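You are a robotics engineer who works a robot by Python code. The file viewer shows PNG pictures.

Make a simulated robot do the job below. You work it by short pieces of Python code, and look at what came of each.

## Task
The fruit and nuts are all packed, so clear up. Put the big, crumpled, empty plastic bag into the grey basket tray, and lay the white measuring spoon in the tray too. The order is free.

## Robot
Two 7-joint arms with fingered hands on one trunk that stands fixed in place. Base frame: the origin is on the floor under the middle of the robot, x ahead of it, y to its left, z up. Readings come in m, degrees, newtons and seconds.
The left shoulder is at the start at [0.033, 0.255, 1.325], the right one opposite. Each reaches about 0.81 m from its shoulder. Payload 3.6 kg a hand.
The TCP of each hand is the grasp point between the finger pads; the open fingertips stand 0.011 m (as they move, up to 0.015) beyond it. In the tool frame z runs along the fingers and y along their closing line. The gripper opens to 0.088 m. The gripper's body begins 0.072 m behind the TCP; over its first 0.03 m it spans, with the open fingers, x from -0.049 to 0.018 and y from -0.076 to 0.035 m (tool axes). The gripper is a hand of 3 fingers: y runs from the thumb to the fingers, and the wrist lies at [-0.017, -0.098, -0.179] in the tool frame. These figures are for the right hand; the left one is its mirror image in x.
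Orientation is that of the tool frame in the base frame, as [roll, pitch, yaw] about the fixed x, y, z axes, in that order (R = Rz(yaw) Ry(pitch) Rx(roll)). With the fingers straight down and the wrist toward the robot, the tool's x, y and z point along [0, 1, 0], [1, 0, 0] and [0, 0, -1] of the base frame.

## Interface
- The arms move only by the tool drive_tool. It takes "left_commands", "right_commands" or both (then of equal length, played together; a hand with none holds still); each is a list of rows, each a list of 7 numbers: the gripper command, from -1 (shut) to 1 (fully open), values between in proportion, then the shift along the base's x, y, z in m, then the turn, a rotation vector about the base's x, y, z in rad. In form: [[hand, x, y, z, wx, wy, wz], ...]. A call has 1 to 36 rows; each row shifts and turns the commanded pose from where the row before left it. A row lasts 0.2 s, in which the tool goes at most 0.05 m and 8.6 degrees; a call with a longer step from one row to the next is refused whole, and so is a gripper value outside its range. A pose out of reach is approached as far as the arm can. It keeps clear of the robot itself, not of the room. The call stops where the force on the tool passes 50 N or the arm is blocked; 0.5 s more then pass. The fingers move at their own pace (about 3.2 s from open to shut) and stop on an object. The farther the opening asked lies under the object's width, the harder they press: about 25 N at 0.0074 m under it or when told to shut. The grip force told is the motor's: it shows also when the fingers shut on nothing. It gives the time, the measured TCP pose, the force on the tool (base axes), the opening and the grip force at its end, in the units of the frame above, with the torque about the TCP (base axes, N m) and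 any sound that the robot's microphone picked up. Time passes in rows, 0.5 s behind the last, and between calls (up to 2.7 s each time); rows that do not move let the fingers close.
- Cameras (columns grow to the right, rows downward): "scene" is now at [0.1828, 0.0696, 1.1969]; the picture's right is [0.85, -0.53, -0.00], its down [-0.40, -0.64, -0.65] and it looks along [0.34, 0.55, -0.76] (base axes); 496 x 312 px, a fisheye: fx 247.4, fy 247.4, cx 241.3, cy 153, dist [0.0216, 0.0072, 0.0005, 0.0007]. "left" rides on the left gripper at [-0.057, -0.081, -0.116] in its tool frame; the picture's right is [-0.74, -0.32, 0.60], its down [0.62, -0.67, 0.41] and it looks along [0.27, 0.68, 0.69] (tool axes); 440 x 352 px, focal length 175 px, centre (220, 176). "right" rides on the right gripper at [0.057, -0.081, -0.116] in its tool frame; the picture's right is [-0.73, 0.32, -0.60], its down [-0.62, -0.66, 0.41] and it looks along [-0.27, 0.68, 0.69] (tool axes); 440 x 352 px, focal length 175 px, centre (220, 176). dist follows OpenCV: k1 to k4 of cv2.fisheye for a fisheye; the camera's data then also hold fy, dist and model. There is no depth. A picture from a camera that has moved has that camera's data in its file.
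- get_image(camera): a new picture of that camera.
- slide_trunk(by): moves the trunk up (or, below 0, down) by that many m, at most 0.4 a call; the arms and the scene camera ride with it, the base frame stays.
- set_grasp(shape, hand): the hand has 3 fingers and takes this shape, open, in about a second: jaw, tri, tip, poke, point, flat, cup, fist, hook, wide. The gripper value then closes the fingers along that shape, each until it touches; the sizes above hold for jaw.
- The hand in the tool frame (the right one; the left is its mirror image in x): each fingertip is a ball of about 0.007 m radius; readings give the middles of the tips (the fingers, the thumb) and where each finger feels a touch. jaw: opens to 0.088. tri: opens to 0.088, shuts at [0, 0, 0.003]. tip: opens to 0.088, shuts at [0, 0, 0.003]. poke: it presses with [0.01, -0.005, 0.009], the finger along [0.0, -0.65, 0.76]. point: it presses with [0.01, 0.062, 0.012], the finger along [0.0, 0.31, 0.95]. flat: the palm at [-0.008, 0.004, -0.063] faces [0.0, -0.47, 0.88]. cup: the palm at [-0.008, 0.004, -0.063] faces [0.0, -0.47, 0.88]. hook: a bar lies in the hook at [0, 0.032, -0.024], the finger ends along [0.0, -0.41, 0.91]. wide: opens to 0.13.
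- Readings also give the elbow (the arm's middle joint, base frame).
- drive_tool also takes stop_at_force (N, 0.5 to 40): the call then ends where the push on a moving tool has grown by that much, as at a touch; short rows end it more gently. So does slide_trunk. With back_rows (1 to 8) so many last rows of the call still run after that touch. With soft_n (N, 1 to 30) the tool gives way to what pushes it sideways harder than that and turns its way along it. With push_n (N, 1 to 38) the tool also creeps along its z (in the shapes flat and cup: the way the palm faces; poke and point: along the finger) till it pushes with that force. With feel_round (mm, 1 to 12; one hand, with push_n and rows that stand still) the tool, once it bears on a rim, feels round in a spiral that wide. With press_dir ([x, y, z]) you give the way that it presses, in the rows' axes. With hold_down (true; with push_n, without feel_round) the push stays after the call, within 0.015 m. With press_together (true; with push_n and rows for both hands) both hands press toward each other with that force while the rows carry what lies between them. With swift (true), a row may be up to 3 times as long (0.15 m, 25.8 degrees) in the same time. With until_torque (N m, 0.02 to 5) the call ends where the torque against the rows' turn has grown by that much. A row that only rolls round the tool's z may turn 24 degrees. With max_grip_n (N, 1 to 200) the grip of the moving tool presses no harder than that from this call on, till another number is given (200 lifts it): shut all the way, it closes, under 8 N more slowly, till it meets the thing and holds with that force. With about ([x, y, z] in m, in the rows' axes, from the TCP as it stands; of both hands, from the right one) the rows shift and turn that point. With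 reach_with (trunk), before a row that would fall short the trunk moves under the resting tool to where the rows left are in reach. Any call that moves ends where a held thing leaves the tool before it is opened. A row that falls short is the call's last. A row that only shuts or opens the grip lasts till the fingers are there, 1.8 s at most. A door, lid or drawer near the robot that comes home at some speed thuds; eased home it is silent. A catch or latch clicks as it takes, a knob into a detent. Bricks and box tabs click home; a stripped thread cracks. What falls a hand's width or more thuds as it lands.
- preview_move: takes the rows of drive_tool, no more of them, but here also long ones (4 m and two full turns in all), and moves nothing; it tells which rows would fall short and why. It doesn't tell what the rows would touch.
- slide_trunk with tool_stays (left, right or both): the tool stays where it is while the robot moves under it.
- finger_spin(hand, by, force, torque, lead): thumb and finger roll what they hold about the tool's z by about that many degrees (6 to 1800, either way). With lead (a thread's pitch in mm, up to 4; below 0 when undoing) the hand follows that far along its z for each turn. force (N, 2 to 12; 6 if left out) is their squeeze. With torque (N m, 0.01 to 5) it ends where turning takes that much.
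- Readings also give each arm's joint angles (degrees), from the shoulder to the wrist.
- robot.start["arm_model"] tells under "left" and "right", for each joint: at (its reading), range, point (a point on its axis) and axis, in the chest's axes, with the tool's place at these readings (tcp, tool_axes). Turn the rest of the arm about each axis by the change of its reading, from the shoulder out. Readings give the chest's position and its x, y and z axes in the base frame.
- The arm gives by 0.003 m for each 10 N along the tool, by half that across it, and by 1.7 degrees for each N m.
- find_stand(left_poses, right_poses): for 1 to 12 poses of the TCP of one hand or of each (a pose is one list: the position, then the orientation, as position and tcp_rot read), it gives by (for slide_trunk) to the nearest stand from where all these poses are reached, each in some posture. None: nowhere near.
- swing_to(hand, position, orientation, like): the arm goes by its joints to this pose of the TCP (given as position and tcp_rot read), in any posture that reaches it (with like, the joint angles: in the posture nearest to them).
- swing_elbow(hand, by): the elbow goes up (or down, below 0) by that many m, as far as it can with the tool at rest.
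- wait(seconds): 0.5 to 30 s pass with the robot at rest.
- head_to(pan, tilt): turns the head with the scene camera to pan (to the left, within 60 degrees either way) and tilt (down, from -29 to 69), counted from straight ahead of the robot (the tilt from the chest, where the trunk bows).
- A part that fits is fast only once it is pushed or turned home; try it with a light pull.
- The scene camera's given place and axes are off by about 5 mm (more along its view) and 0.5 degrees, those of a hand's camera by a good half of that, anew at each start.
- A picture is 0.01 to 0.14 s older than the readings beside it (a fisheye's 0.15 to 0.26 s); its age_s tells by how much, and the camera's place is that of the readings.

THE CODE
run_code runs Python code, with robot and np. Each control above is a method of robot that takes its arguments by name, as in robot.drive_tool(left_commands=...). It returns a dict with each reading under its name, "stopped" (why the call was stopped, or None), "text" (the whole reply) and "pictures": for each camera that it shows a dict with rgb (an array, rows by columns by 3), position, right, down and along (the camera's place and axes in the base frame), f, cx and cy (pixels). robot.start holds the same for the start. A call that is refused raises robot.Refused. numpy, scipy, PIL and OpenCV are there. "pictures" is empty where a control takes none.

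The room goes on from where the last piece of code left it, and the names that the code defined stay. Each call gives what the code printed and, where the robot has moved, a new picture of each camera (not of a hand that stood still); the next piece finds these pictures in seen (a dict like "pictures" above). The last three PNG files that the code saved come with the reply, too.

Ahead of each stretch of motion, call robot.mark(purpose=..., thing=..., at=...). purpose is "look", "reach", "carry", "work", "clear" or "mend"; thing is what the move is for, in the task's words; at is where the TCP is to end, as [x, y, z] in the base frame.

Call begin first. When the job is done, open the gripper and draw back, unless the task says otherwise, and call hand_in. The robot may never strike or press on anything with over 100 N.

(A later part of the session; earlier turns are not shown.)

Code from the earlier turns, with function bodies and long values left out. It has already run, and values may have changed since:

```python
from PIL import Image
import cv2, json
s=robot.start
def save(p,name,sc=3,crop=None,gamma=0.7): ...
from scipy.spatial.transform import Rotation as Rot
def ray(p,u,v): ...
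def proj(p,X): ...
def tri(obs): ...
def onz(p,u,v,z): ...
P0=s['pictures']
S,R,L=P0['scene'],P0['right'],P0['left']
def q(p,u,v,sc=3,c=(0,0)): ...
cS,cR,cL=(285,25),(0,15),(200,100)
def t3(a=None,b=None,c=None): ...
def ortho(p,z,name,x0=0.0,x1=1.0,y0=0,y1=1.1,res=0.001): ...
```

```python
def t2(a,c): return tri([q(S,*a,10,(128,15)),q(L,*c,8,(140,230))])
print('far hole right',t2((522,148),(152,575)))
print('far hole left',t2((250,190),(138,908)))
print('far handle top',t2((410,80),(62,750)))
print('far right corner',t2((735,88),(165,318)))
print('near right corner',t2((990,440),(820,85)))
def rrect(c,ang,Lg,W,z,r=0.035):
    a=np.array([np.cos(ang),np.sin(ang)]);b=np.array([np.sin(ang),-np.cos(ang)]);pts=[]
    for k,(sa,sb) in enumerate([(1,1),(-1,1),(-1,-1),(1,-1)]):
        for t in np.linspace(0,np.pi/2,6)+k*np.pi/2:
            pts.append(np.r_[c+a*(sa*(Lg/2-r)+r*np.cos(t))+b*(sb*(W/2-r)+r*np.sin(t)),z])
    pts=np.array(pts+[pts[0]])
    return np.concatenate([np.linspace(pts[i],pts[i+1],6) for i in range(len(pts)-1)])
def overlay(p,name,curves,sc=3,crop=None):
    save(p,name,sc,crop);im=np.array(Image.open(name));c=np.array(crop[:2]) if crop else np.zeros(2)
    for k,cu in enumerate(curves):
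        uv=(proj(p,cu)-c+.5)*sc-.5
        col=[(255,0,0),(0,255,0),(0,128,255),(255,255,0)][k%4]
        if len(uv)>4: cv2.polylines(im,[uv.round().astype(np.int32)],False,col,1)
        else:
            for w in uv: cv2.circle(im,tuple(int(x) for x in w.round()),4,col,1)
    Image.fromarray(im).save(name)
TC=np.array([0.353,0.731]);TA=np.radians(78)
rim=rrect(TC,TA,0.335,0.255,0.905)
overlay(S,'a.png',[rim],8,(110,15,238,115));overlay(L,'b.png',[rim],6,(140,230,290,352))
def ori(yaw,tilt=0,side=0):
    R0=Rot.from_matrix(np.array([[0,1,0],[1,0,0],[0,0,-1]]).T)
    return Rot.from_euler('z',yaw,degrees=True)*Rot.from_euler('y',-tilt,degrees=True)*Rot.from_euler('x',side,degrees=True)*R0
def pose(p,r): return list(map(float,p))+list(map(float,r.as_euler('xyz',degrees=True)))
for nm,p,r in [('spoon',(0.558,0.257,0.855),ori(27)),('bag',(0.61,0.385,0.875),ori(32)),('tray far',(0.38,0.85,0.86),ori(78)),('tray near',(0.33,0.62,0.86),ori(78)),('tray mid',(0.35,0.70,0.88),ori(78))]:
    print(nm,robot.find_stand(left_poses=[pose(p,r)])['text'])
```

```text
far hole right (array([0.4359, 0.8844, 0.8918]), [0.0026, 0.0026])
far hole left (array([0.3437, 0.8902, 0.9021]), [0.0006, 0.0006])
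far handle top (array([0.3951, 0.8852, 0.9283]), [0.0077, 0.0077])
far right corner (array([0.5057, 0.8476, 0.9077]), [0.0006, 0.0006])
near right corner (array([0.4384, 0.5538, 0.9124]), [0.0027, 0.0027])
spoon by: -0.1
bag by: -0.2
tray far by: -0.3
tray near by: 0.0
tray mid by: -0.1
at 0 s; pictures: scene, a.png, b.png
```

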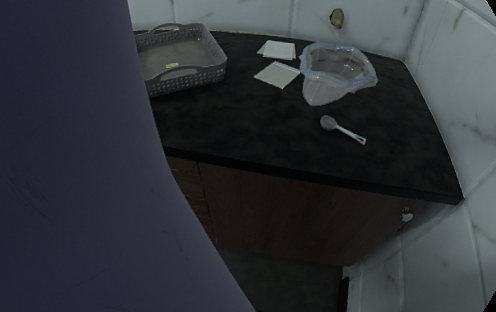

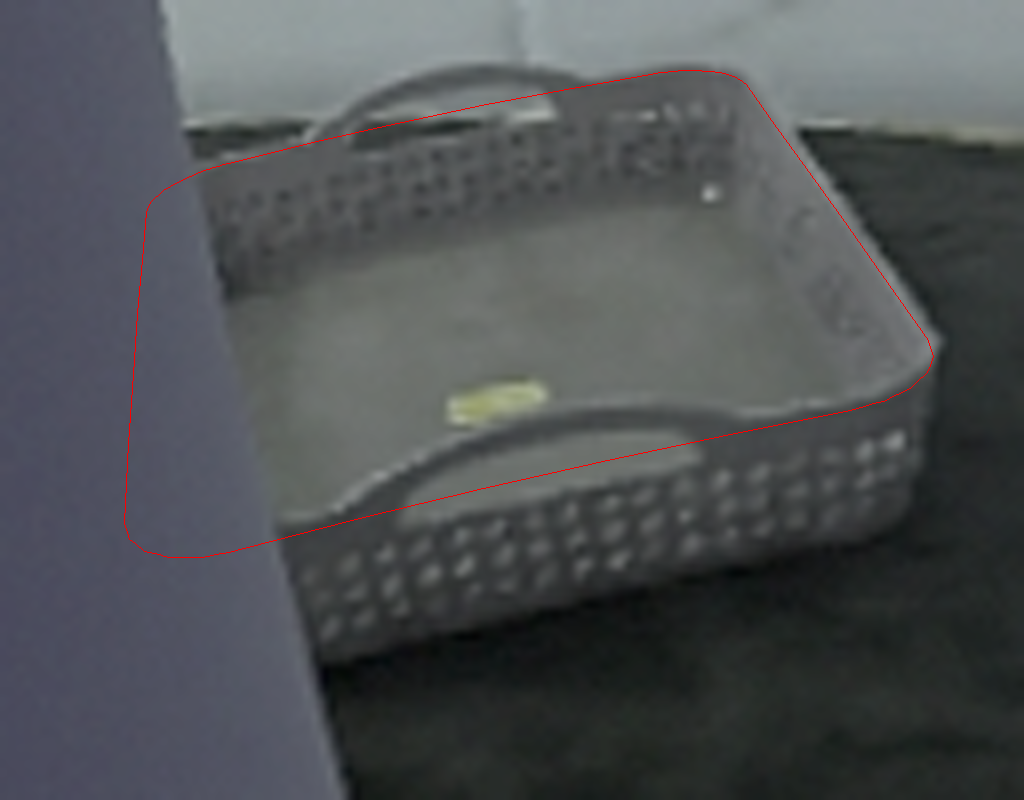

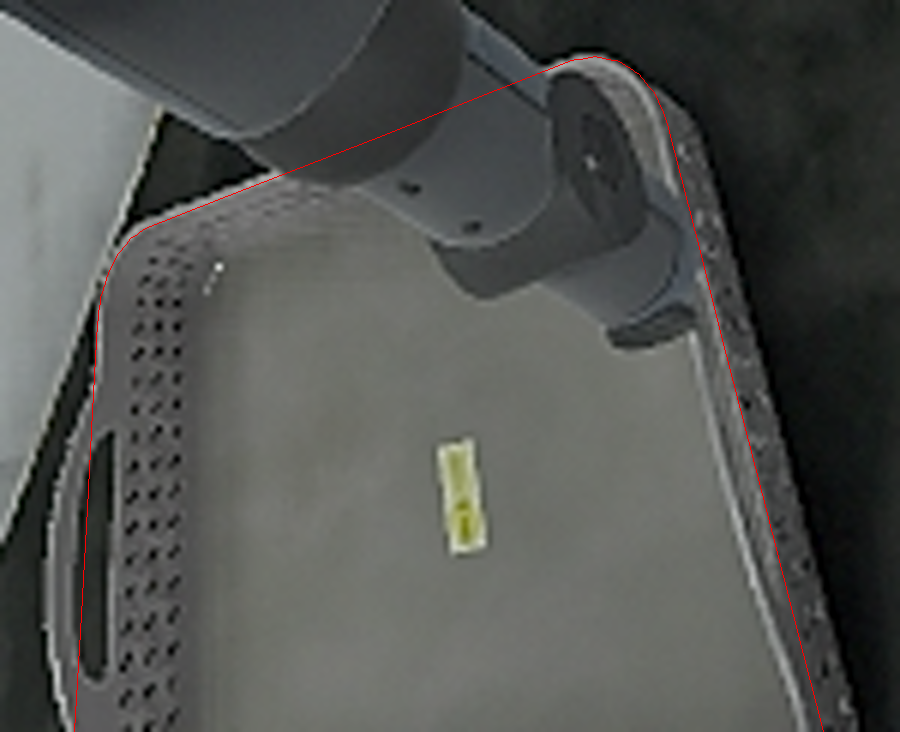

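```python
state=dict(s)
def cur(st=None,h='left'):
    st=st or state
    return np.array(st[h+'_position']),Rot.from_euler('xyz',st[h+'_tcp_rot'],degrees=True)
def longrows(wps,g=1,start=None):
    p,r=start or cur();rows=[]
    for p2,r2 in wps:
        rows.append([g]+list(map(float,np.array(p2)-p))+list(map(float,(r2*r.inv()).as_rotvec())));p,r=np.array(p2),r2
    return rows
for nm,p,r in [('spoon',(0.558,0.257,0.855),ori(27)),('bag',(0.61,0.385,0.875),ori(32)),('bag tilt',(0.61,0.385,0.875),ori(32,15)),('tray far',(0.38,0.85,0.86),ori(78)),('tray near',(0.33,0.62,0.86),ori(78)),('tray mid',(0.35,0.70,0.88),ori(78))]:
    print(nm,robot.preview_move(left_commands=longrows([(np.array(p)+[0,0,.12],r),(p,r)]))['text'])
am=s['arm_model']['left'];pt=np.array(am['point'])
print(np.linalg.norm(pt[3]-pt[1]),np.linalg.norm(pt[5]-pt[3]),np.linalg.norm(np.array(am['tcp'])-pt[5]))
```

```text
spoon every row is in reach
left fingertips at the last pose, as now bent (base frame): [[0.607, 0.27, 0.854], [0.598, 0.287, 0.854], [0.512, 0.232, 0.856]]
bag every row is in reach
left fingertips at the last pose, as now bent (base frame): [[0.658, 0.402, 0.874], [0.647, 0.419, 0.874], [0.566, 0.356, 0.876]]
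bag tilt every row is in reach
left fingertips at the last pose, as now bent (base frame): [[0.657, 0.401, 0.887], [0.646, 0.418, 0.887], [0.568, 0.357, 0.862]]
tray far left hand would fall short: row 1, 2 (row 1: the arm is stretched; short by 0.009 m and 2.0 degrees; the last pose is in reach with the trunk moved by -0.25 m; with reach_with the robot looks for a place from which the rows are in reach)
left fingertips at the last pose, as now bent (base frame): [[0.4, 0.896, 0.859], [0.38, 0.9, 0.859], [0.369, 0.798, 0.861]]
tray near every row is in reach
left fingertips at the last pose, as now bent (base frame): [[0.35, 0.666, 0.859], [0.33, 0.67, 0.859], [0.319, 0.568, 0.861]]
tray mid every row is in reach
left fingertips at the last pose, as now bent (base frame): [[0.37, 0.746, 0.879], [0.35, 0.75, 0.879], [0.339, 0.648, 0.881]]
0.31333027303470057 0.2895068392974508 0.20465641939602092
at 0 s; pictures: scene
```

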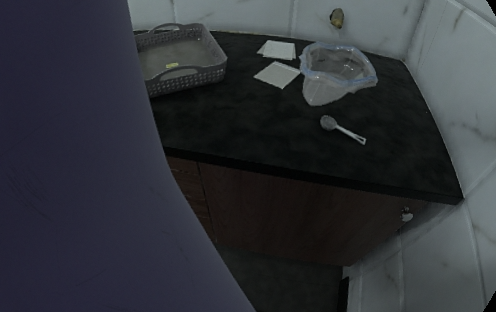

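```python
from scipy.spatial.transform import Slerp
def gv(w): return float(np.clip(2*w/0.088-1,-1,1))
def path(ctrl,r2,g0,g1=None,vmax=0.04,wmax=7,start=None,rspan=(0,1),gspan=(0,0.8),nmin=3):
    # Bezier path through control points, eased
    p,r=start or cur();C=np.array([p]+[np.array(c,float) for c in ctrl]);g1=g0 if g1 is None else g1
    from math import comb
    t=np.linspace(0,1,400);n=len(C)-1
    B=sum(comb(n,i)*((1-t)**(n-i)*t**i)[:,None]*C[i] for i in range(n+1))
    sl=np.r_[0,np.cumsum(np.linalg.norm(np.diff(B,axis=0),axis=1))]
    rv=(r2*r.inv()).as_rotvec()
    for N in range(nmin,37):
        x=(np.arange(N)+.5)/N;v=np.minimum(1,np.minimum(x,1-x)/0.3);u=np.r_[0,np.cumsum(v)]/v.sum()
        Pp=np.stack([np.interp(u*sl[-1],sl,B[:,k]) for k in range(3)],1)
        ur=np.clip((u-rspan[0])/(rspan[1]-rspan[0]),0,1)
        if rspan!=(0,1): ur=ur*ur*(3-2*ur)
        d=np.diff(Pp,axis=0);w=np.diff(ur)[:,None]*rv
        if np.linalg.norm(d,axis=1).max()<=vmax and np.degrees(np.linalg.norm(w,axis=1).max())<=wmax: break
    ug=np.clip((np.arange(1,N+1)/N-gspan[0])/(gspan[1]-gspan[0]),0,1)
    return [[float(g0+(g1-g0)*ug[i])]+list(map(float,d[i]))+list(map(float,w[i])) for i in range(N)]
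def go(rows,**k):
    global state
    state=robot.drive_tool(left_commands=rows,**k)
    print({a:b for a,b in state.items() if a not in('pictures','text') and not a.startswith('right')})
    return state
neck=np.array([0.5488,0.2753,0.855]);end=np.array([0.579,0.213,0.8466]);hd=(end-neck)/np.linalg.norm(end-neck)
Gs=neck+hd*0.016;print(Gs,np.degrees(np.arctan2(hd[1],hd[0]))+90)
hov=np.r_[Gs[:2],0.915]
rows=path([[Gs[0]-0.02,Gs[1]+0.02,1.06],hov],ori(26.5),1,gv(0.036),rspan=(0,0.9))
print(len(rows),robot.preview_move(left_commands=rows)['text'])
robot.mark(purpose='reach',thing='white measuring spoon',at=[float(Gs[0]),float(Gs[1]),0.857])
go(rows);
```

```text
[0.5557 0.261  0.8531] 25.861843716279978
14 every row is in reach
left fingertips at the last pose, as now bent (base frame): [[0.605, 0.273, 0.914], [0.596, 0.291, 0.914], [0.509, 0.237, 0.915]]
{'stopped': None, 't': 3.8, 'left_position': [0.5556, 0.2601, 0.916], 'left_tcp_rot': [179.9, 0.0, 116.8], 'left_ft_force': [-0.2, -0.3, 0.5], 'left_wrist_torque': [0.02, 0.01, -0.01], 'left_width': 0.0358, 'left_grip_force': 0.1, 'left_shape': 'jaw', 'left_fingertips': [[-0.0099, 0.0253, 0.004], [0.0094, 0.025, 0.0036], [0.0002, -0.0253, 0.0024]], 'left_joint angles': [32.4, 24.0, -37.1, 84.9, 4.6, -77.1, 59.7], 'left_elbow': [0.2022, 0.3638, 1.0837], "left joints allow a turn about the tool's z of": [120.0, -90.0], 'trunk travel left (down, up)': [-0.467, 0.29], 'chest position': [0.0165, -0.0003, 1.3257], 'chest axes': [[0.9993, 0.0, -0.0366], [0.0, 1.0, -0.0006], [0.0366, 0.0006, 0.9993]], 'head pan, tilt': [58.1, 49.1]}
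at 4 s; pictures: scene, left
```

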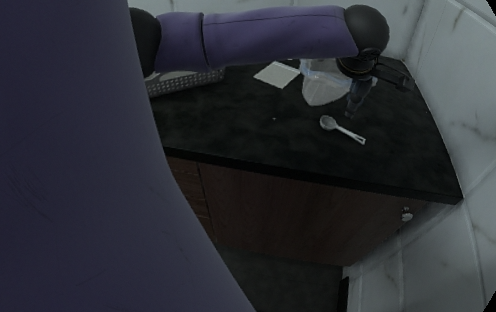

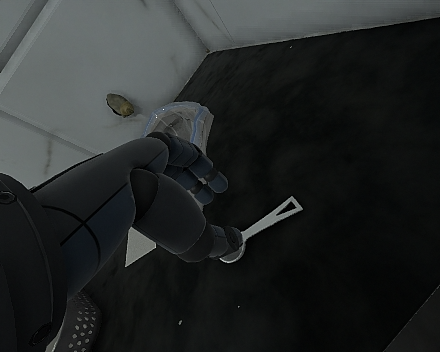

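```python
L1=seen['left'];S1=seen['scene']
overlay(L1,'a.png',[np.array([neck,end,Gs,[0.5382,0.2924,0.8574]])],10,(205,180,315,275))
save(L1,'b.png',8,(130,90,240,215))
overlay(S1,'c.png',[np.array([neck,end,Gs,[0.5382,0.2924,0.8574]])],10,(295,55,395,155))
```

```text
at 4 s; pictures: a.png, b.png, c.png
```

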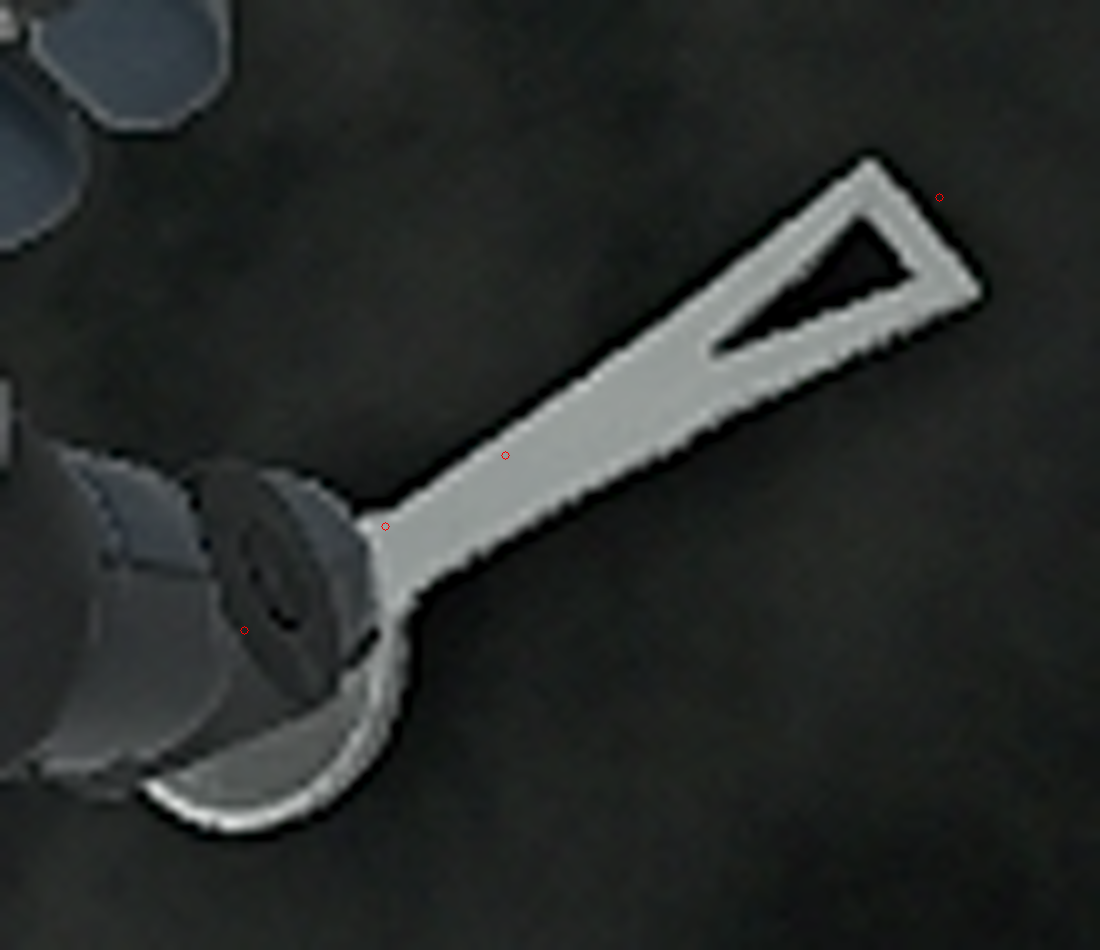

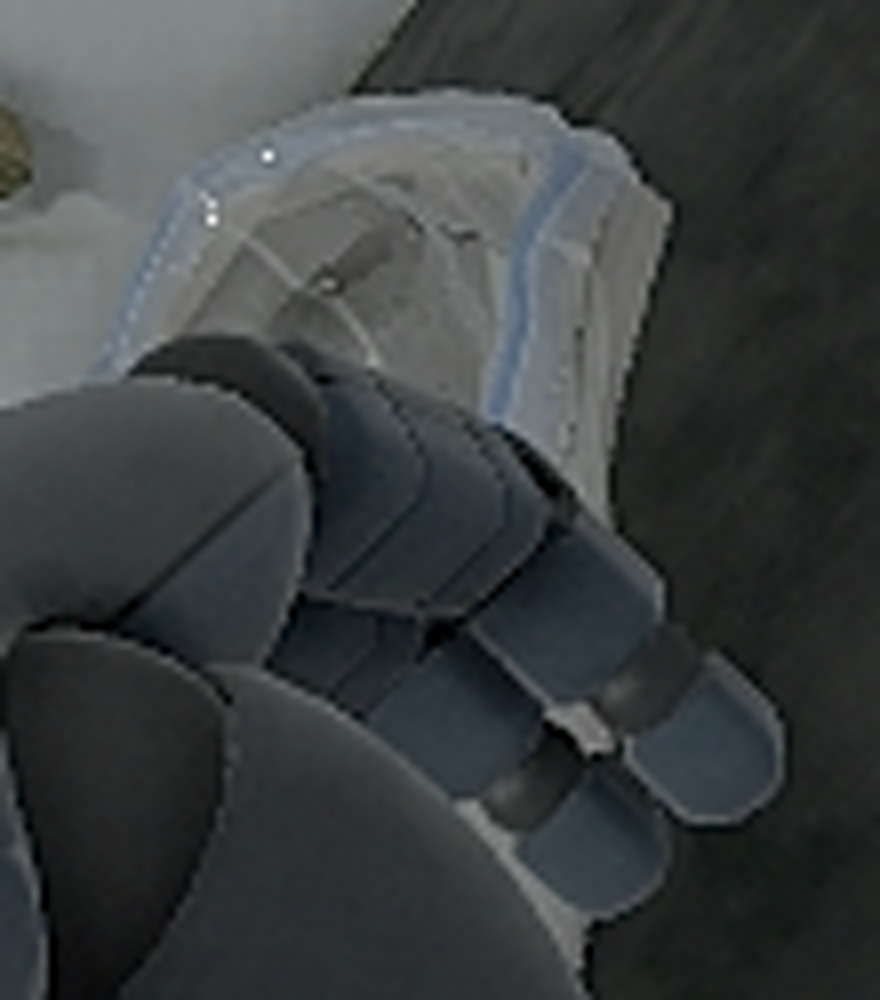

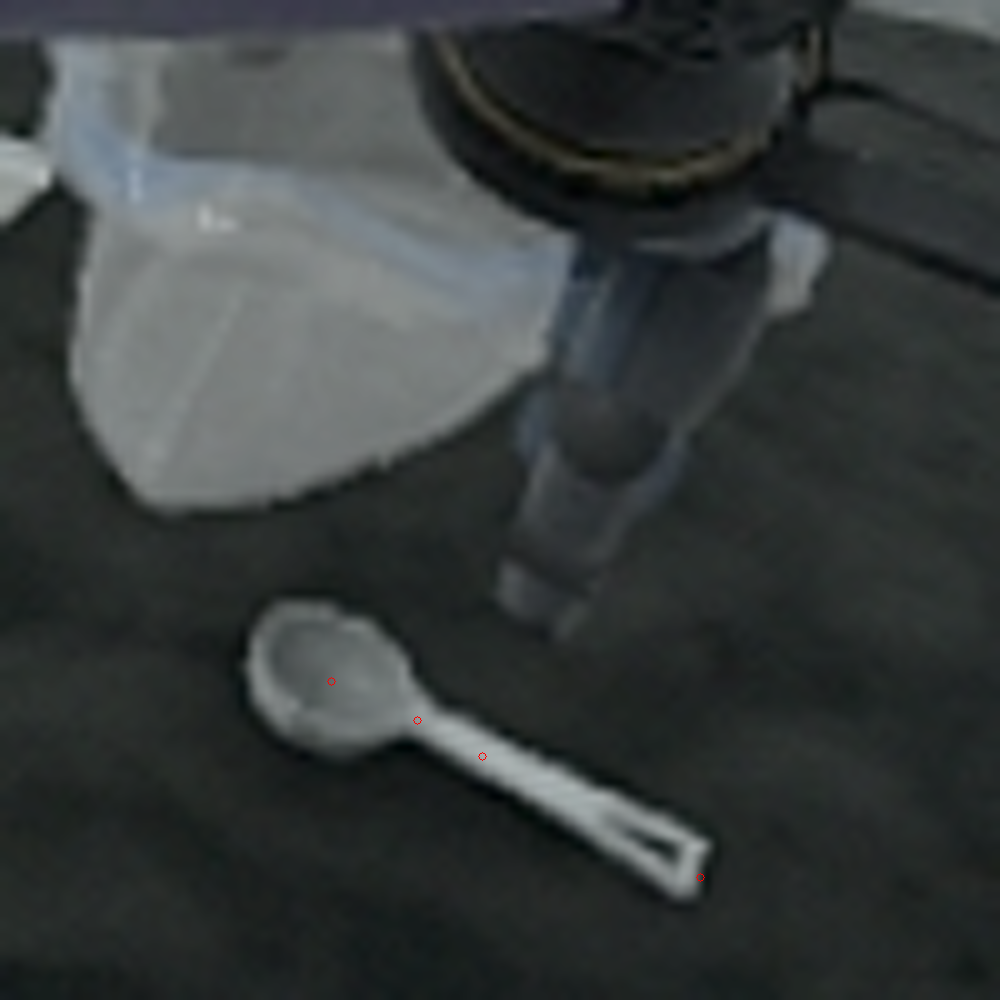

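```python
c1=(205,180)
ea=tri([q(L1,870,157,10,c1),q(L,1035,208,8,cL),q(R,797,1153,8,cR)]);eb=tri([q(L1,985,292,10,c1),q(L,1097,217,8,cL),q(R,778,1204,8,cR)])
nk=tri([q(L1,398,556,10,c1),q(L,958,378,8,cL),q(R,505,1085,8,cR)])
print(ea,eb,nk)
print(tri([q(L1,398,556,10,c1),q(L,958,378,8,cL)]),tri([q(L1,870,157,10,c1),q(L,1035,208,8,cL)]),tri([q(L1,985,292,10,c1),q(L,1097,217,8,cL)]))
print('paper corner',tri([(L1,125,266.5),q(L,745,651),q(S,762,231)]))
print('back corner',tri([(L1,208,52),q(L,663,309),q(R,465,186)]))
print(onz(L1,385,512,0.856) if 0 else [onz(*q(L1,u,v,10,c1),0.856) for u,v in[(392,513),(432,580)]])
```

```text
(array([0.586 , 0.2174, 0.8476]), [0.0022, 0.0015, 0.0022]) (array([0.5696, 0.2091, 0.8462]), [0.0018, 0.0013, 0.0018]) (array([0.5479, 0.2746, 0.854 ]), [0.0022, 0.0014, 0.0014])
(array([0.5471, 0.275 , 0.8544]), [0.0017, 0.0017]) (array([0.5841, 0.2187, 0.8509]), [0.0011, 0.0011]) (array([0.5682, 0.2102, 0.8491]), [0.0008, 0.0008])
paper corner (array([0.5107, 0.5367, 0.8445]), [0.0025, 0.0011, 0.0015])
back corner (array([1.0877, 0.3914, 0.8428]), [0.0024, 0.0026, 0.0049])
[array([0.5499, 0.2738, 0.856 ]), array([0.5424, 0.269 , 0.856 ])]
at 4 s; pictures: none, as the robot has not moved
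```

```python
Gs=np.array([0.5542,0.2595])
p,r=cur();g=gv(0.030)
dz=[-0.005]*10+[-0.003,-0.002]+[-0.001]*9
dxy=(Gs-p[:2])/6
rows=[[g]+([float(dxy[0]),float(dxy[1])] if i<6 else [0,0])+[z,0,0,0] for i,z in enumerate(dz)]
print(p[2]+sum(dz))
robot.mark(purpose='reach',thing='white measuring spoon',at=[0.5542,0.2595,0.855])
go(rows,stop_at_force=2.5);print(state['text'][:300])
```

```text
0.8520000000000001
{'stopped': None, 't': 8.2, 'left_position': [0.5534, 0.2599, 0.8536], 'left_tcp_rot': [179.9, 0.0, 116.8], 'left_ft_force': [-0.3, -1.2, 0.1], 'left_wrist_torque': [-0.01, 0.0, 0.01], 'left_width': 0.0289, 'left_grip_force': 0.0, 'left_shape': 'jaw', 'left_fingertips': [[-0.0098, 0.0223, 0.0033], [0.0102, 0.0221, 0.0041], [-0.0005, -0.0227, 0.0026]], 'left_joint angles': [30.9, 21.5, -39.9, 74.2, 1.3, -66.8, 63.1], 'left_elbow': [0.1959, 0.3487, 1.0759], "left joints allow a turn about the tool's z of": [100.0, -70.0], 'trunk travel left (down, up)': [-0.467, 0.29], 'chest position': [0.0165, -0.0003, 1.3258], 'chest axes': [[0.9993, 0.0, -0.0366], [0.0, 1.0, -0.0006], [0.0366, 0.0006, 0.9993]], 'head pan, tilt': [58.1, 49.1]}
t: 8.2
left_position: [0.5534, 0.2599, 0.8536]
left_tcp_rot: [179.9, 0.0, 116.8]
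left_ft_force: [-0.3, -1.2, 0.1]
left_wrist_torque: [-0.01, 0.0, 0.01]
left_width: 0.0289
left_grip_force: 0.0
left_shape: jaw
left_fingertips: [[-0.0098, 0.0223, 0.0033], [0.0102, 0.0221, 0.0041], [-0.0005, -0.0227, 0.
at 8 s; pictures: scene, left
```

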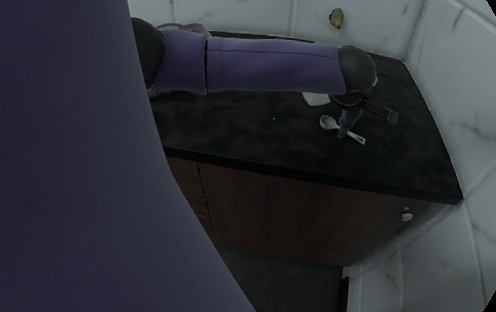

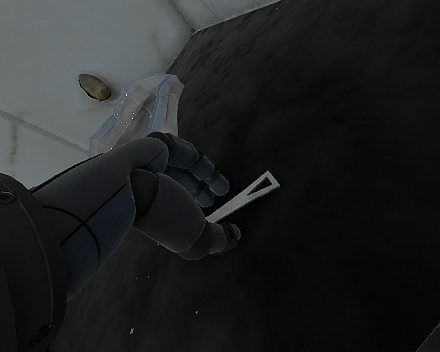

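```python
L2=seen['left'];S2=seen['scene']
def tips(st=None):
    st=st or state;p,r=cur(st);return p+r.apply(np.array(st['left_fingertips']))
print(tips())
overlay(L2,'a.png',[tips(),np.array([[0.547,0.2735,0.855],[0.5537,0.260,0.853],[0.585,0.218,0.848],[0.569,0.21,0.848]])],10,(180,160,290,265))
overlay(S2,'b.png',[tips()],14,(310,100,380,155))
save(L2,'c.png',8,(80,65,195,170))
```

```text
[[0.5777 0.2612 0.8503]
 [0.5685 0.279  0.8495]
 [0.5334 0.2492 0.851 ]]
at 8 s; pictures: a.png, b.png, c.png
```

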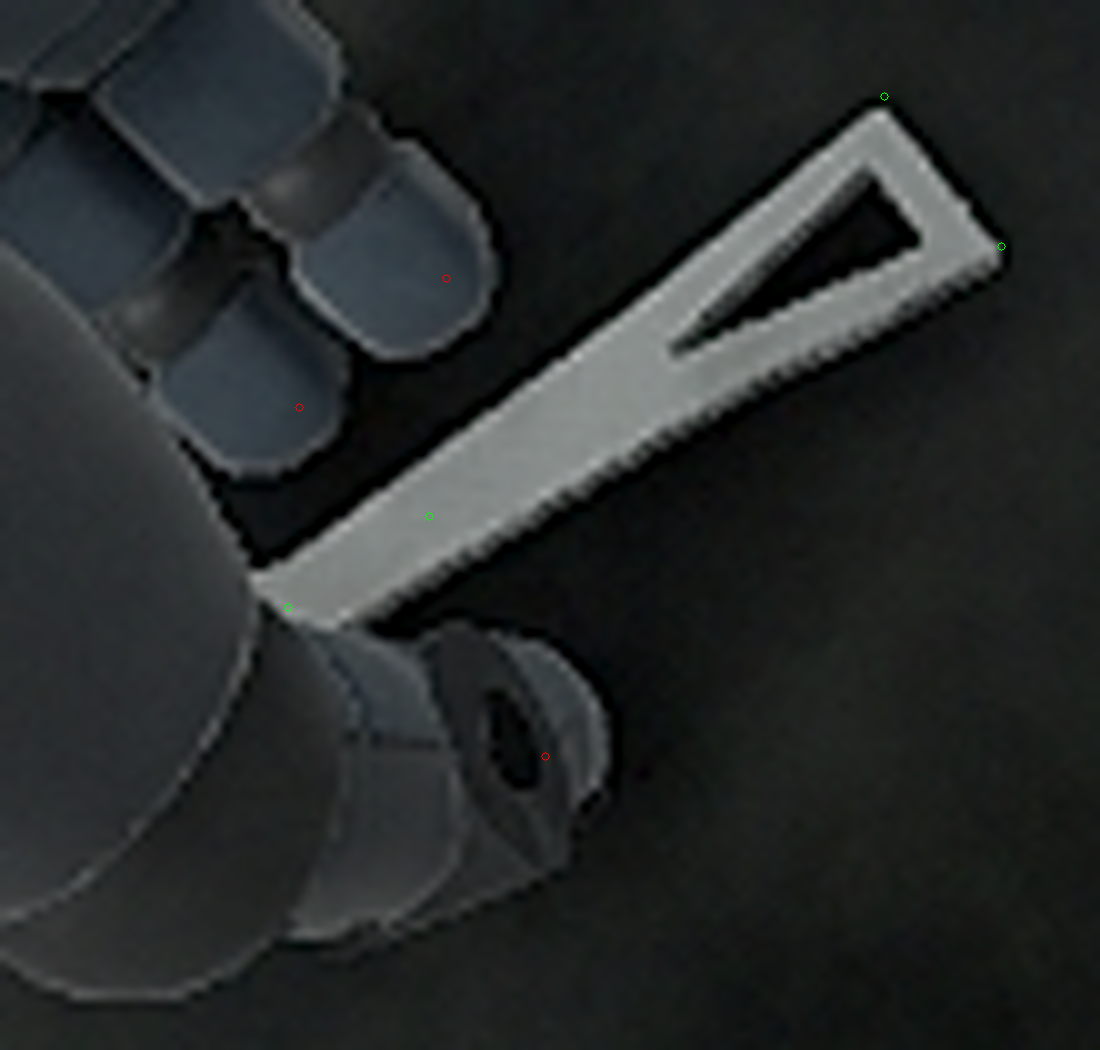

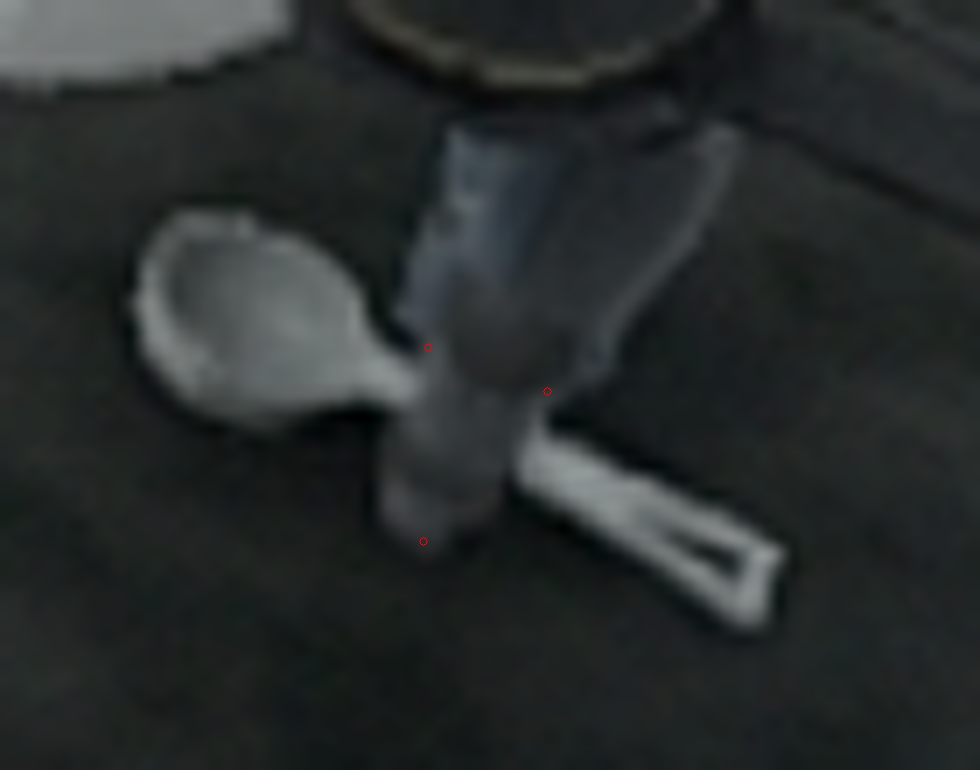

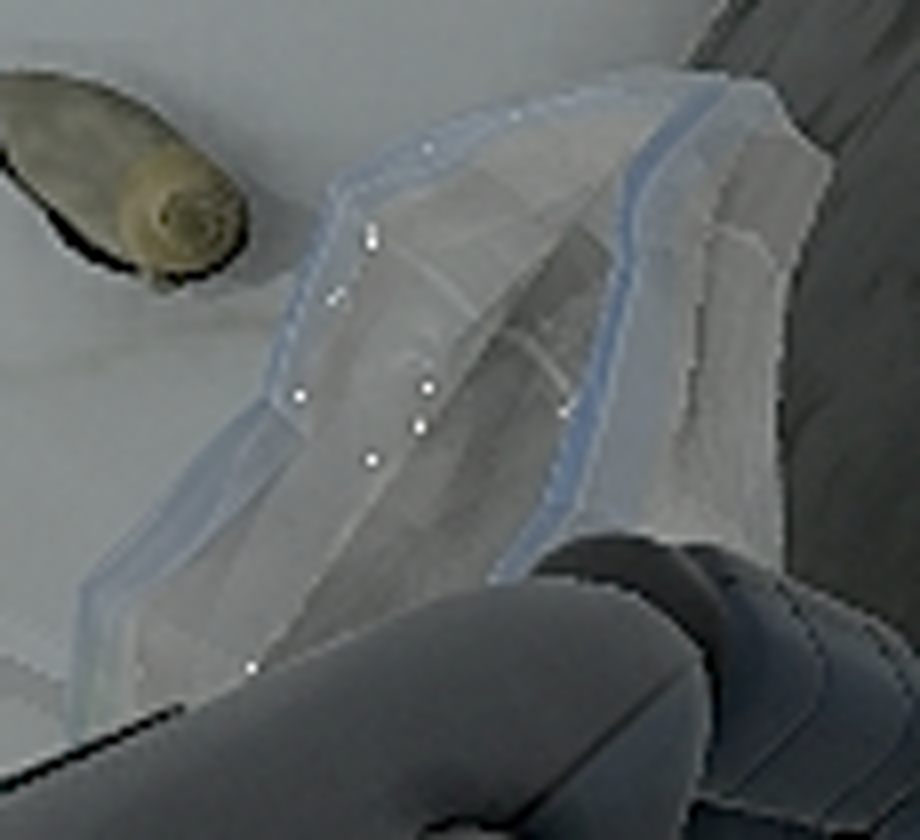

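```python
go([[-1,0,0,-0.0005,0,0,0]]+[[-1,0,0,0,0,0,0]]*4,max_grip_n=12);
L3=robot.get_image(camera='left')['pictures']['left']
overlay(L3,'a.png',[tips()],10,(180,160,290,265))
```

```text
{'stopped': None, 't': 10.3, 'left_position': [0.5548, 0.2577, 0.8518], 'left_tcp_rot': [179.9, 0.0, 116.8], 'left_ft_force': [-0.2, 0.1, 0.3], 'left_mean force': [0.29, 0.02, 0.13], 'left_wrist_torque': [0.0, 0.02, 0.0], 'left_width': 0.0087, 'left_grip_force': 12.2, 'left_shape': 'jaw', 'left_fingertips': [[-0.0098, 0.0092, 0.0033], [0.0107, 0.0091, 0.0027], [0.0001, -0.0139, 0.0027]], 'left_touch': [[-0.01, 0.004, 0.0036], [0.0095, 0.0043, 0.0029], [0.0, -0.0081, 0.001]], 'left_joint angles': [30.9, 21.3, -39.9, 73.9, 1.2, -66.5, 63.1], 'left_elbow': [0.1971, 0.3525, 1.0799], "left joints allow a turn about the tool's z of": [100.0, -70.0], 'trunk travel left (down, up)': [-0.467, 0.29], 'chest position': [0.0165, -0.0003, 1.3258], 'chest axes': [[0.9993, 0.0, -0.0366], [0.0, 1.0, -0.0006], [0.0366, 0.0006, 0.9993]], 'head pan, tilt': [58.1, 49.1]}
at 10 s; pictures: scene, left, a.png
```

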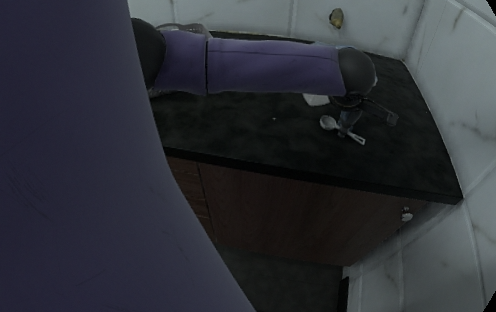

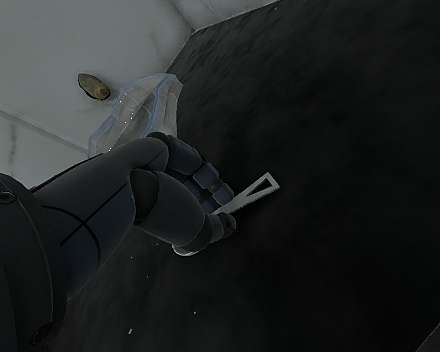

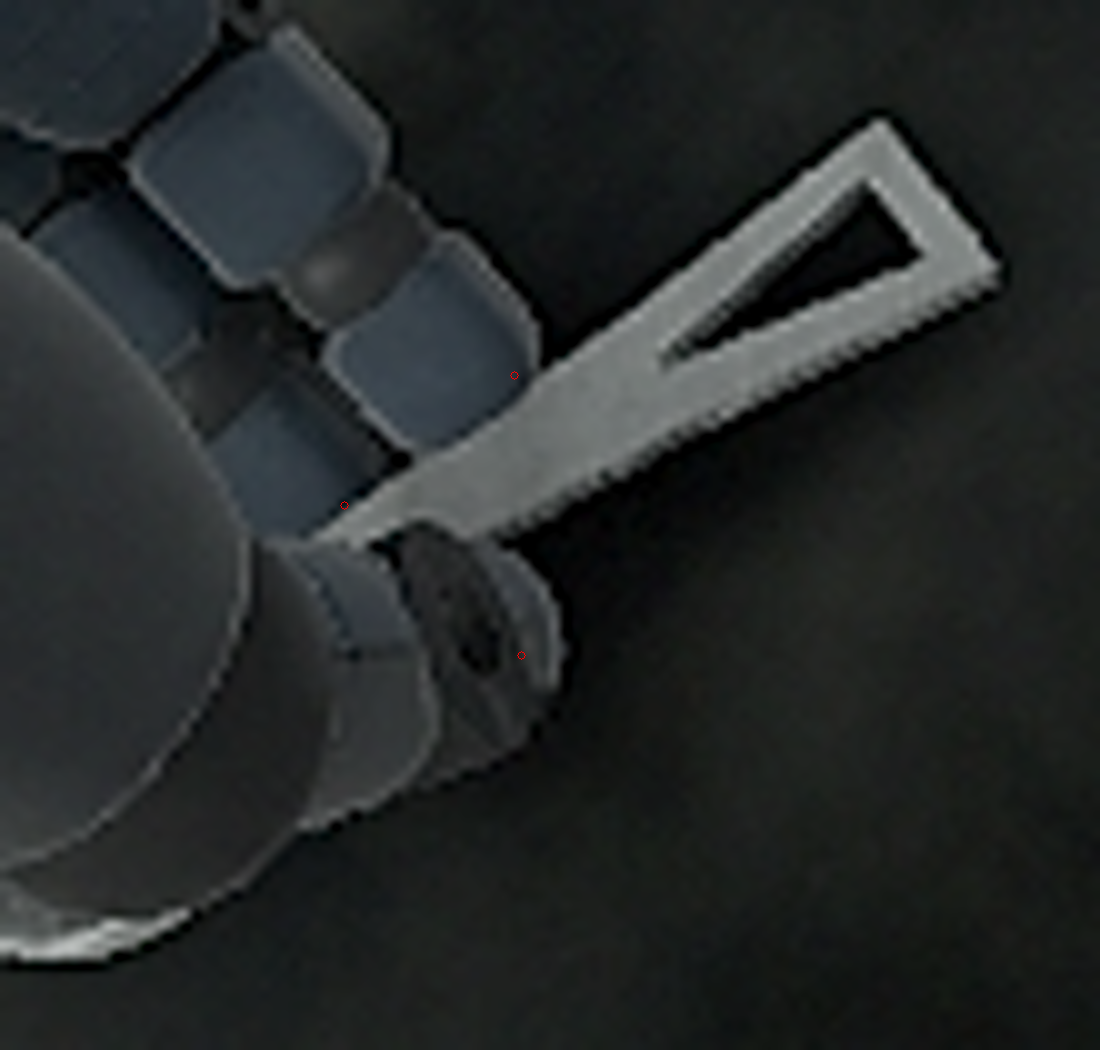

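```python
ta=np.array([np.cos(TA),np.sin(TA)]);tb=np.array([np.sin(TA),-np.cos(TA)])
Ps=TC+ta*(-0.092)+tb*0.028;print(Ps)
p,r=cur()
rows=path([p+[0,0,0.16],[0.47,0.36,1.03],[Ps[0]+0.01,Ps[1]-0.02,1.06],[Ps[0],Ps[1],1.03],[Ps[0],Ps[1],0.945]],ori(74),-1,vmax=0.038,rspan=(0.08,0.92))
pp=p+np.cumsum(np.array(rows)[:,1:4],0);print(pp)
pv=robot.preview_move(left_commands=rows)['text'];print(pv)
if pv.startswith('every row'):
    robot.mark(purpose='carry',thing='white measuring spoon',at=[float(Ps[0]),float(Ps[1]),0.857])
    go(rows)
```

```text
[0.3613 0.6352]
[[0.5548 0.2577 0.8546]
 [0.5546 0.2579 0.8629]
 [0.5539 0.2588 0.8768]
 [0.5518 0.2617 0.896 ]
 [0.5469 0.2685 0.9196]
 [0.5378 0.282  0.9455]
 [0.5237 0.3045 0.9701]
 [0.5077 0.3317 0.9889]
 [0.4911 0.3614 1.0029]
 [0.4745 0.3925 1.0133]
 [0.4581 0.4245 1.0211]
 [0.4419 0.4571 1.0265]
 [0.4261 0.4902 1.0298]
 [0.4105 0.5235 1.0307]
 [0.3953 0.5569 1.0286]
 [0.381  0.5894 1.0215]
 [0.3701 0.6146 1.008 ]
 [0.364  0.6289 0.9887]
 [0.3619 0.6338 0.97  ]
 [0.3613 0.635  0.9561]
 [0.3613 0.6352 0.9478]
 [0.3613 0.6352 0.945 ]]
every row is in reach
left fingertips at the last pose, as now bent (base frame): [[0.372, 0.642, 0.942], [0.353, 0.648, 0.942], [0.356, 0.623, 0.943]]
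{'stopped': None, 't': 15.6, 'left_position': [0.3603, 0.6361, 0.9456], 'left_tcp_rot': [-179.9, -0.4, 163.5], 'left_ft_force': [-0.9, -0.4, 0.1], 'left_wrist_torque': [-0.04, 0.0, 0.0], 'left_width': 0.0086, 'left_grip_force': 12.1, 'left_shape': 'jaw', 'left_fingertips': [[-0.0098, 0.0092, 0.0033], [0.0107, 0.0091, 0.0027], [0.0001, -0.0139, 0.0027]], 'left_touch': [[-0.0103, 0.0042, 0.003], [0.0095, 0.0035, 0.003], [-0.0002, -0.008, 0.002]], 'left_joint angles': [-8.3, 53.5, 10.0, 94.1, 18.6, -79.1, 74.3], 'left_elbow': [0.0276, 0.5067, 1.1406], "left joints allow a turn about the tool's z of": [60.0, -110.0], 'trunk travel left (down, up)': [-0.467, 0.29], 'chest position': [0.0149, 0.0029, 1.3247], 'chest axes': [[0.9994, -0.0001, -0.0358], [0.0, 1.0, -0.0014], [0.0358, 0.0014, 0.9994]], 'head pan, tilt': [58.1, 49.1]}
at 16 s; pictures: scene, left
```

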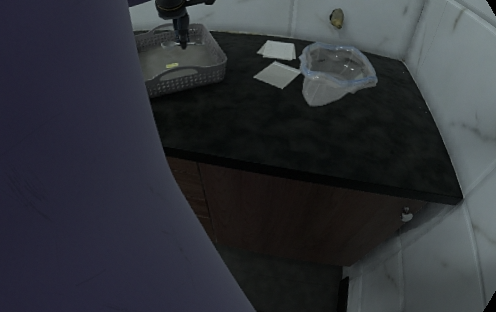

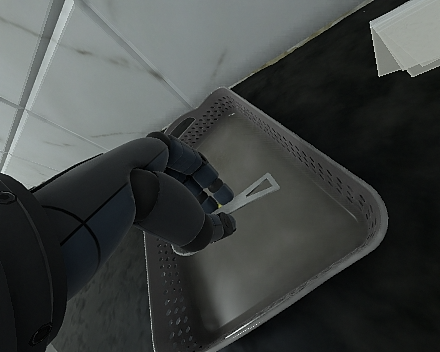

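```python
L4=seen['left'];S4=seen['scene']
rim=rrect(TC,TA,0.335,0.26,0.906);flo=rrect(TC,TA,0.30,0.225,0.845)
p,r=cur();xa=r.apply([1,0,0])
sp=np.array([np.r_[Ps,0.85]+xa*k for k in(-0.052,0,0.055)])
overlay(L4,'a.png',[rim,flo,sp],4,(130,70,400,352))
```

```text
at 16 s; pictures: a.png
```

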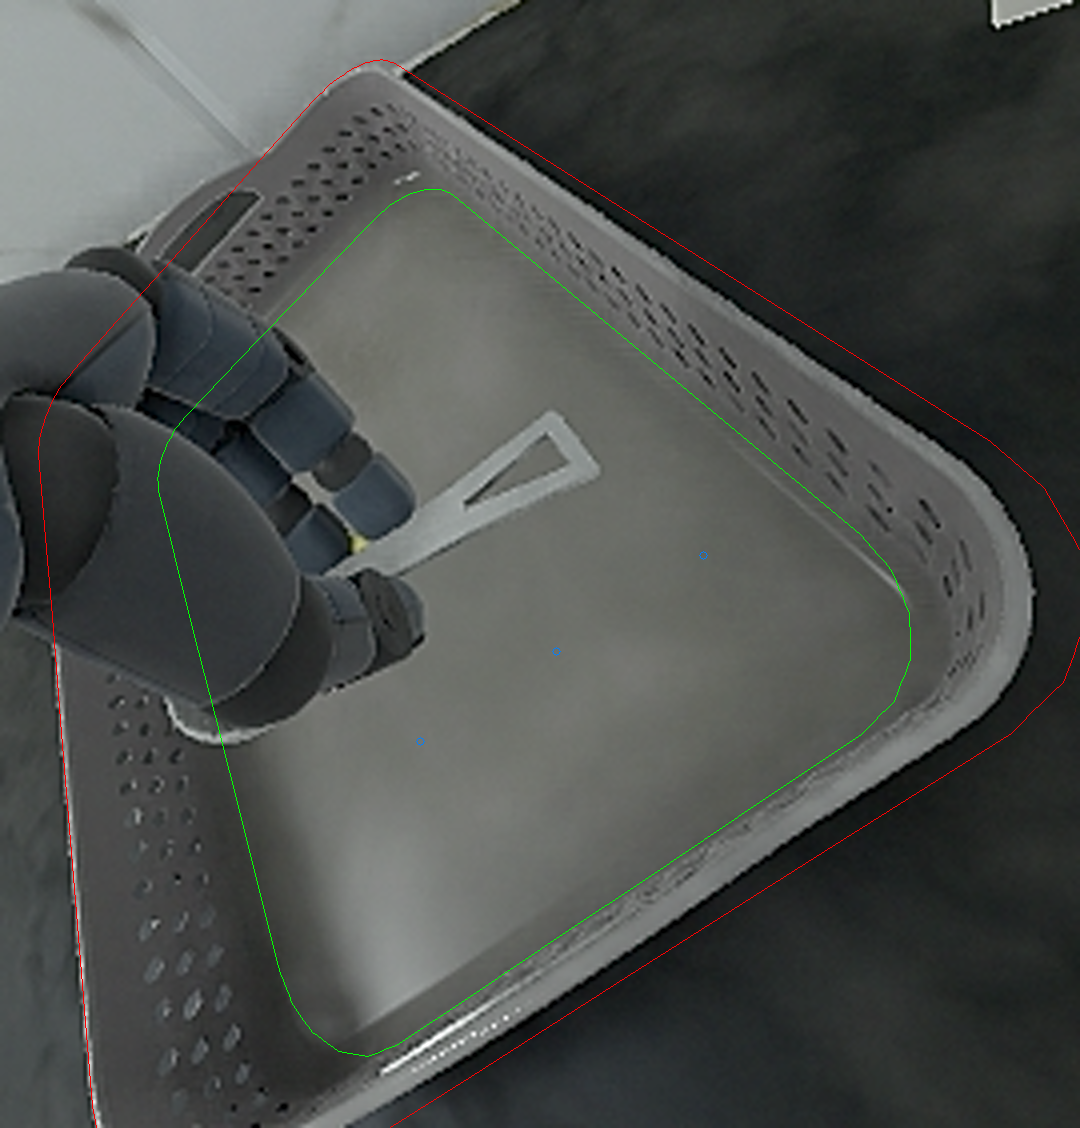

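```python
from scipy.optimize import least_squares
o4=[q(L4,u,v,4,(130,70)) for u,v in[(375,66),(410,80),(600,212),(800,347),(950,450),(1010,520),(1033,600),(1010,675),(960,725),(325,97),(290,130),(55,650),(72,850),(94,1100)]]
o0=[q(L,u,v,8,(140,230)) for u,v in[(365,228),(260,268),(180,300),(135,400),(128,500),(735,88),(785,70)]]
oS=[q(S,u,v,10,(128,15)) for u,v in[(100,198),(600,95),(700,82),(820,170),(900,290),(985,410)]]
def sd(x,X):
    d=X[:2]-x[:2];a=np.array([np.cos(x[2]),np.sin(x[2])]);b=np.array([a[1],-a[0]])
    e=np.abs([d@a,d@b])-np.array([x[3]/2,x[4]/2])+x[6]
    return np.linalg.norm(np.maximum(e,0))+min(e.max(),0)-x[6]
f=lambda x:[sd(x,onz(*o,x[5])) for o in o4+o0]+[0.4*sd(x,onz(*o,x[5])) for o in oS]
res=least_squares(f,[*TC,TA,0.335,0.26,0.905,0.035]);print(res.x,np.degrees(res.x[2]),np.round(res.fun,4))
x=res.x;TC=x[:2].copy();TA=x[2];TL,TW,TZ=x[3:6]
ta=np.array([np.cos(TA),np.sin(TA)]);tb=np.array([np.sin(TA),-np.cos(TA)])
print((Ps-TC)@ta,(Ps-TC)@tb)
rim=rrect(TC,TA,TL,TW,TZ,x[6])
overlay(L4,'a.png',[rim],3,(130,70,400,352))
overlay(S4,'b.png',[rim],9,(125,0,238,105))
```

```text
[0.3533 0.7318 1.3483 0.3261 0.256  0.9066 0.0357] 77.24922482977043 [-0.0021 -0.0021 -0.0023 -0.0017 -0.0016 -0.0014 -0.0005 -0.0001  0.0001
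 -0.0036  0.0001  0.0009 -0.0002 -0.0008  0.0013  0.0012  0.0025  0.001
  0.0008  0.0013  0.0036  0.0018  0.0011  0.0018  0.0015  0.0012  0.0015]
-0.09247498057544047 0.02911081922414448
at 16 s; pictures: a.png, b.png
```

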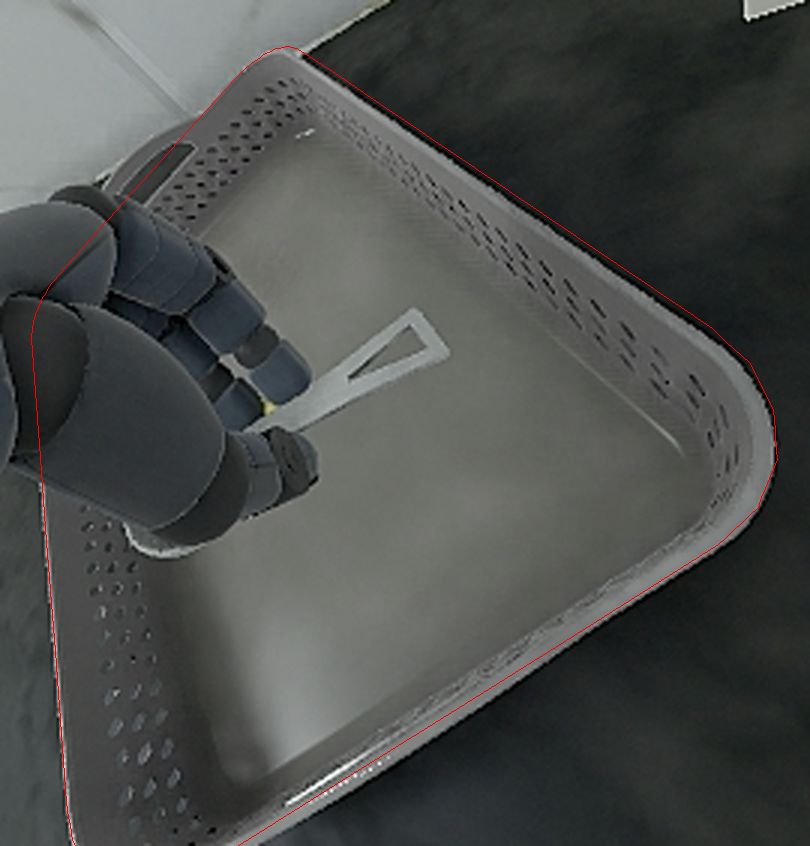

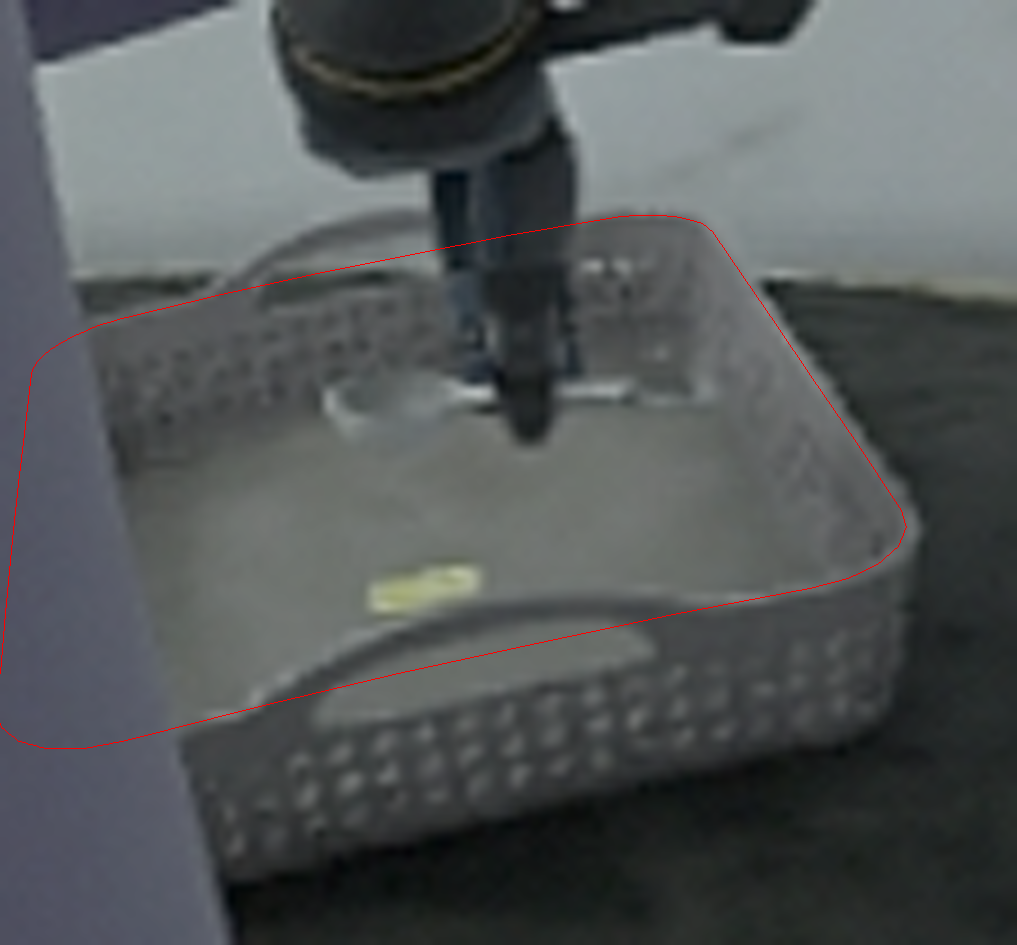

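```python
p,r=cur()
dz=[-0.005]*16+[-0.003,-0.002]+[-0.001]*9
print(p[2]+sum(dz))
rows=[[-1,0,0,z,0,0,0] for z in dz]
robot.mark(purpose='carry',thing='white measuring spoon',at=[float(Ps[0]),float(Ps[1]),0.855])
go(rows,stop_at_force=2.5);print(state['text'][:200])
L5=robot.get_image(camera='left')['pictures']['left'];save(L5,'a.png',3)
```

```text
0.8516
{'stopped': "stopped in row 27 (left hand): the force on the tool changed by as much as was asked; the commanded pose now lies on the row's line, as far along as the tool got", 't': 21.7, 'left_position': [0.361, 0.6367, 0.8553], 'left_tcp_rot': [-179.8, -0.3, 163.5], 'left_ft_force': [0.2, -0.7, -0.4], 'left_wrist_torque': [0.01, 0.01, 0.01], 'left_width': 0.008, 'left_grip_force': 12.3, 'left_shape': 'jaw', 'left_fingertips': [[-0.0098, 0.0092, 0.0033], [0.0107, 0.0091, 0.0027], [0.0001, -0.0139, 0.0027]], 'left_touch': [[-0.0101, 0.0033, 0.0035], [0.0099, 0.0041, 0.0034], [0.0001, -0.008, 0.0019]], 'left_joint angles': [-3.1, 45.8, 2.5, 79.5, 10.5, -66.4, 75.1], 'left_elbow': [0.0404, 0.4755, 1.1111], "left joints allow a turn about the tool's z of": [50.0, -80.0], 'trunk travel left (down, up)': [-0.468, 0.289], 'chest position': [0.0149, 0.0028, 1.3247], 'chest axes': [[0.9994, 0.0, -0.0358], [0.0, 1.0, -0.0013], [0.0358, 0.0013, 0.9994]], 'head pan, tilt': [58.1, 49.1], 'stopped in row 27 (left hand)': "the force on the tool changed by as much as was asked; the commanded pose now lies on the row's line, as far along as the tool got"}
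t: 21.7
left_position: [0.361, 0.6367, 0.8553]
left_tcp_rot: [-179.8, -0.3, 163.5]
left_ft_force: [0.2, -0.7, -0.4]
left_wrist_torque: [0.01, 0.01, 0.01]
left_width: 0.008
left_grip_force: 12.3
left_s
at 22 s; pictures: scene, left, a.png
```

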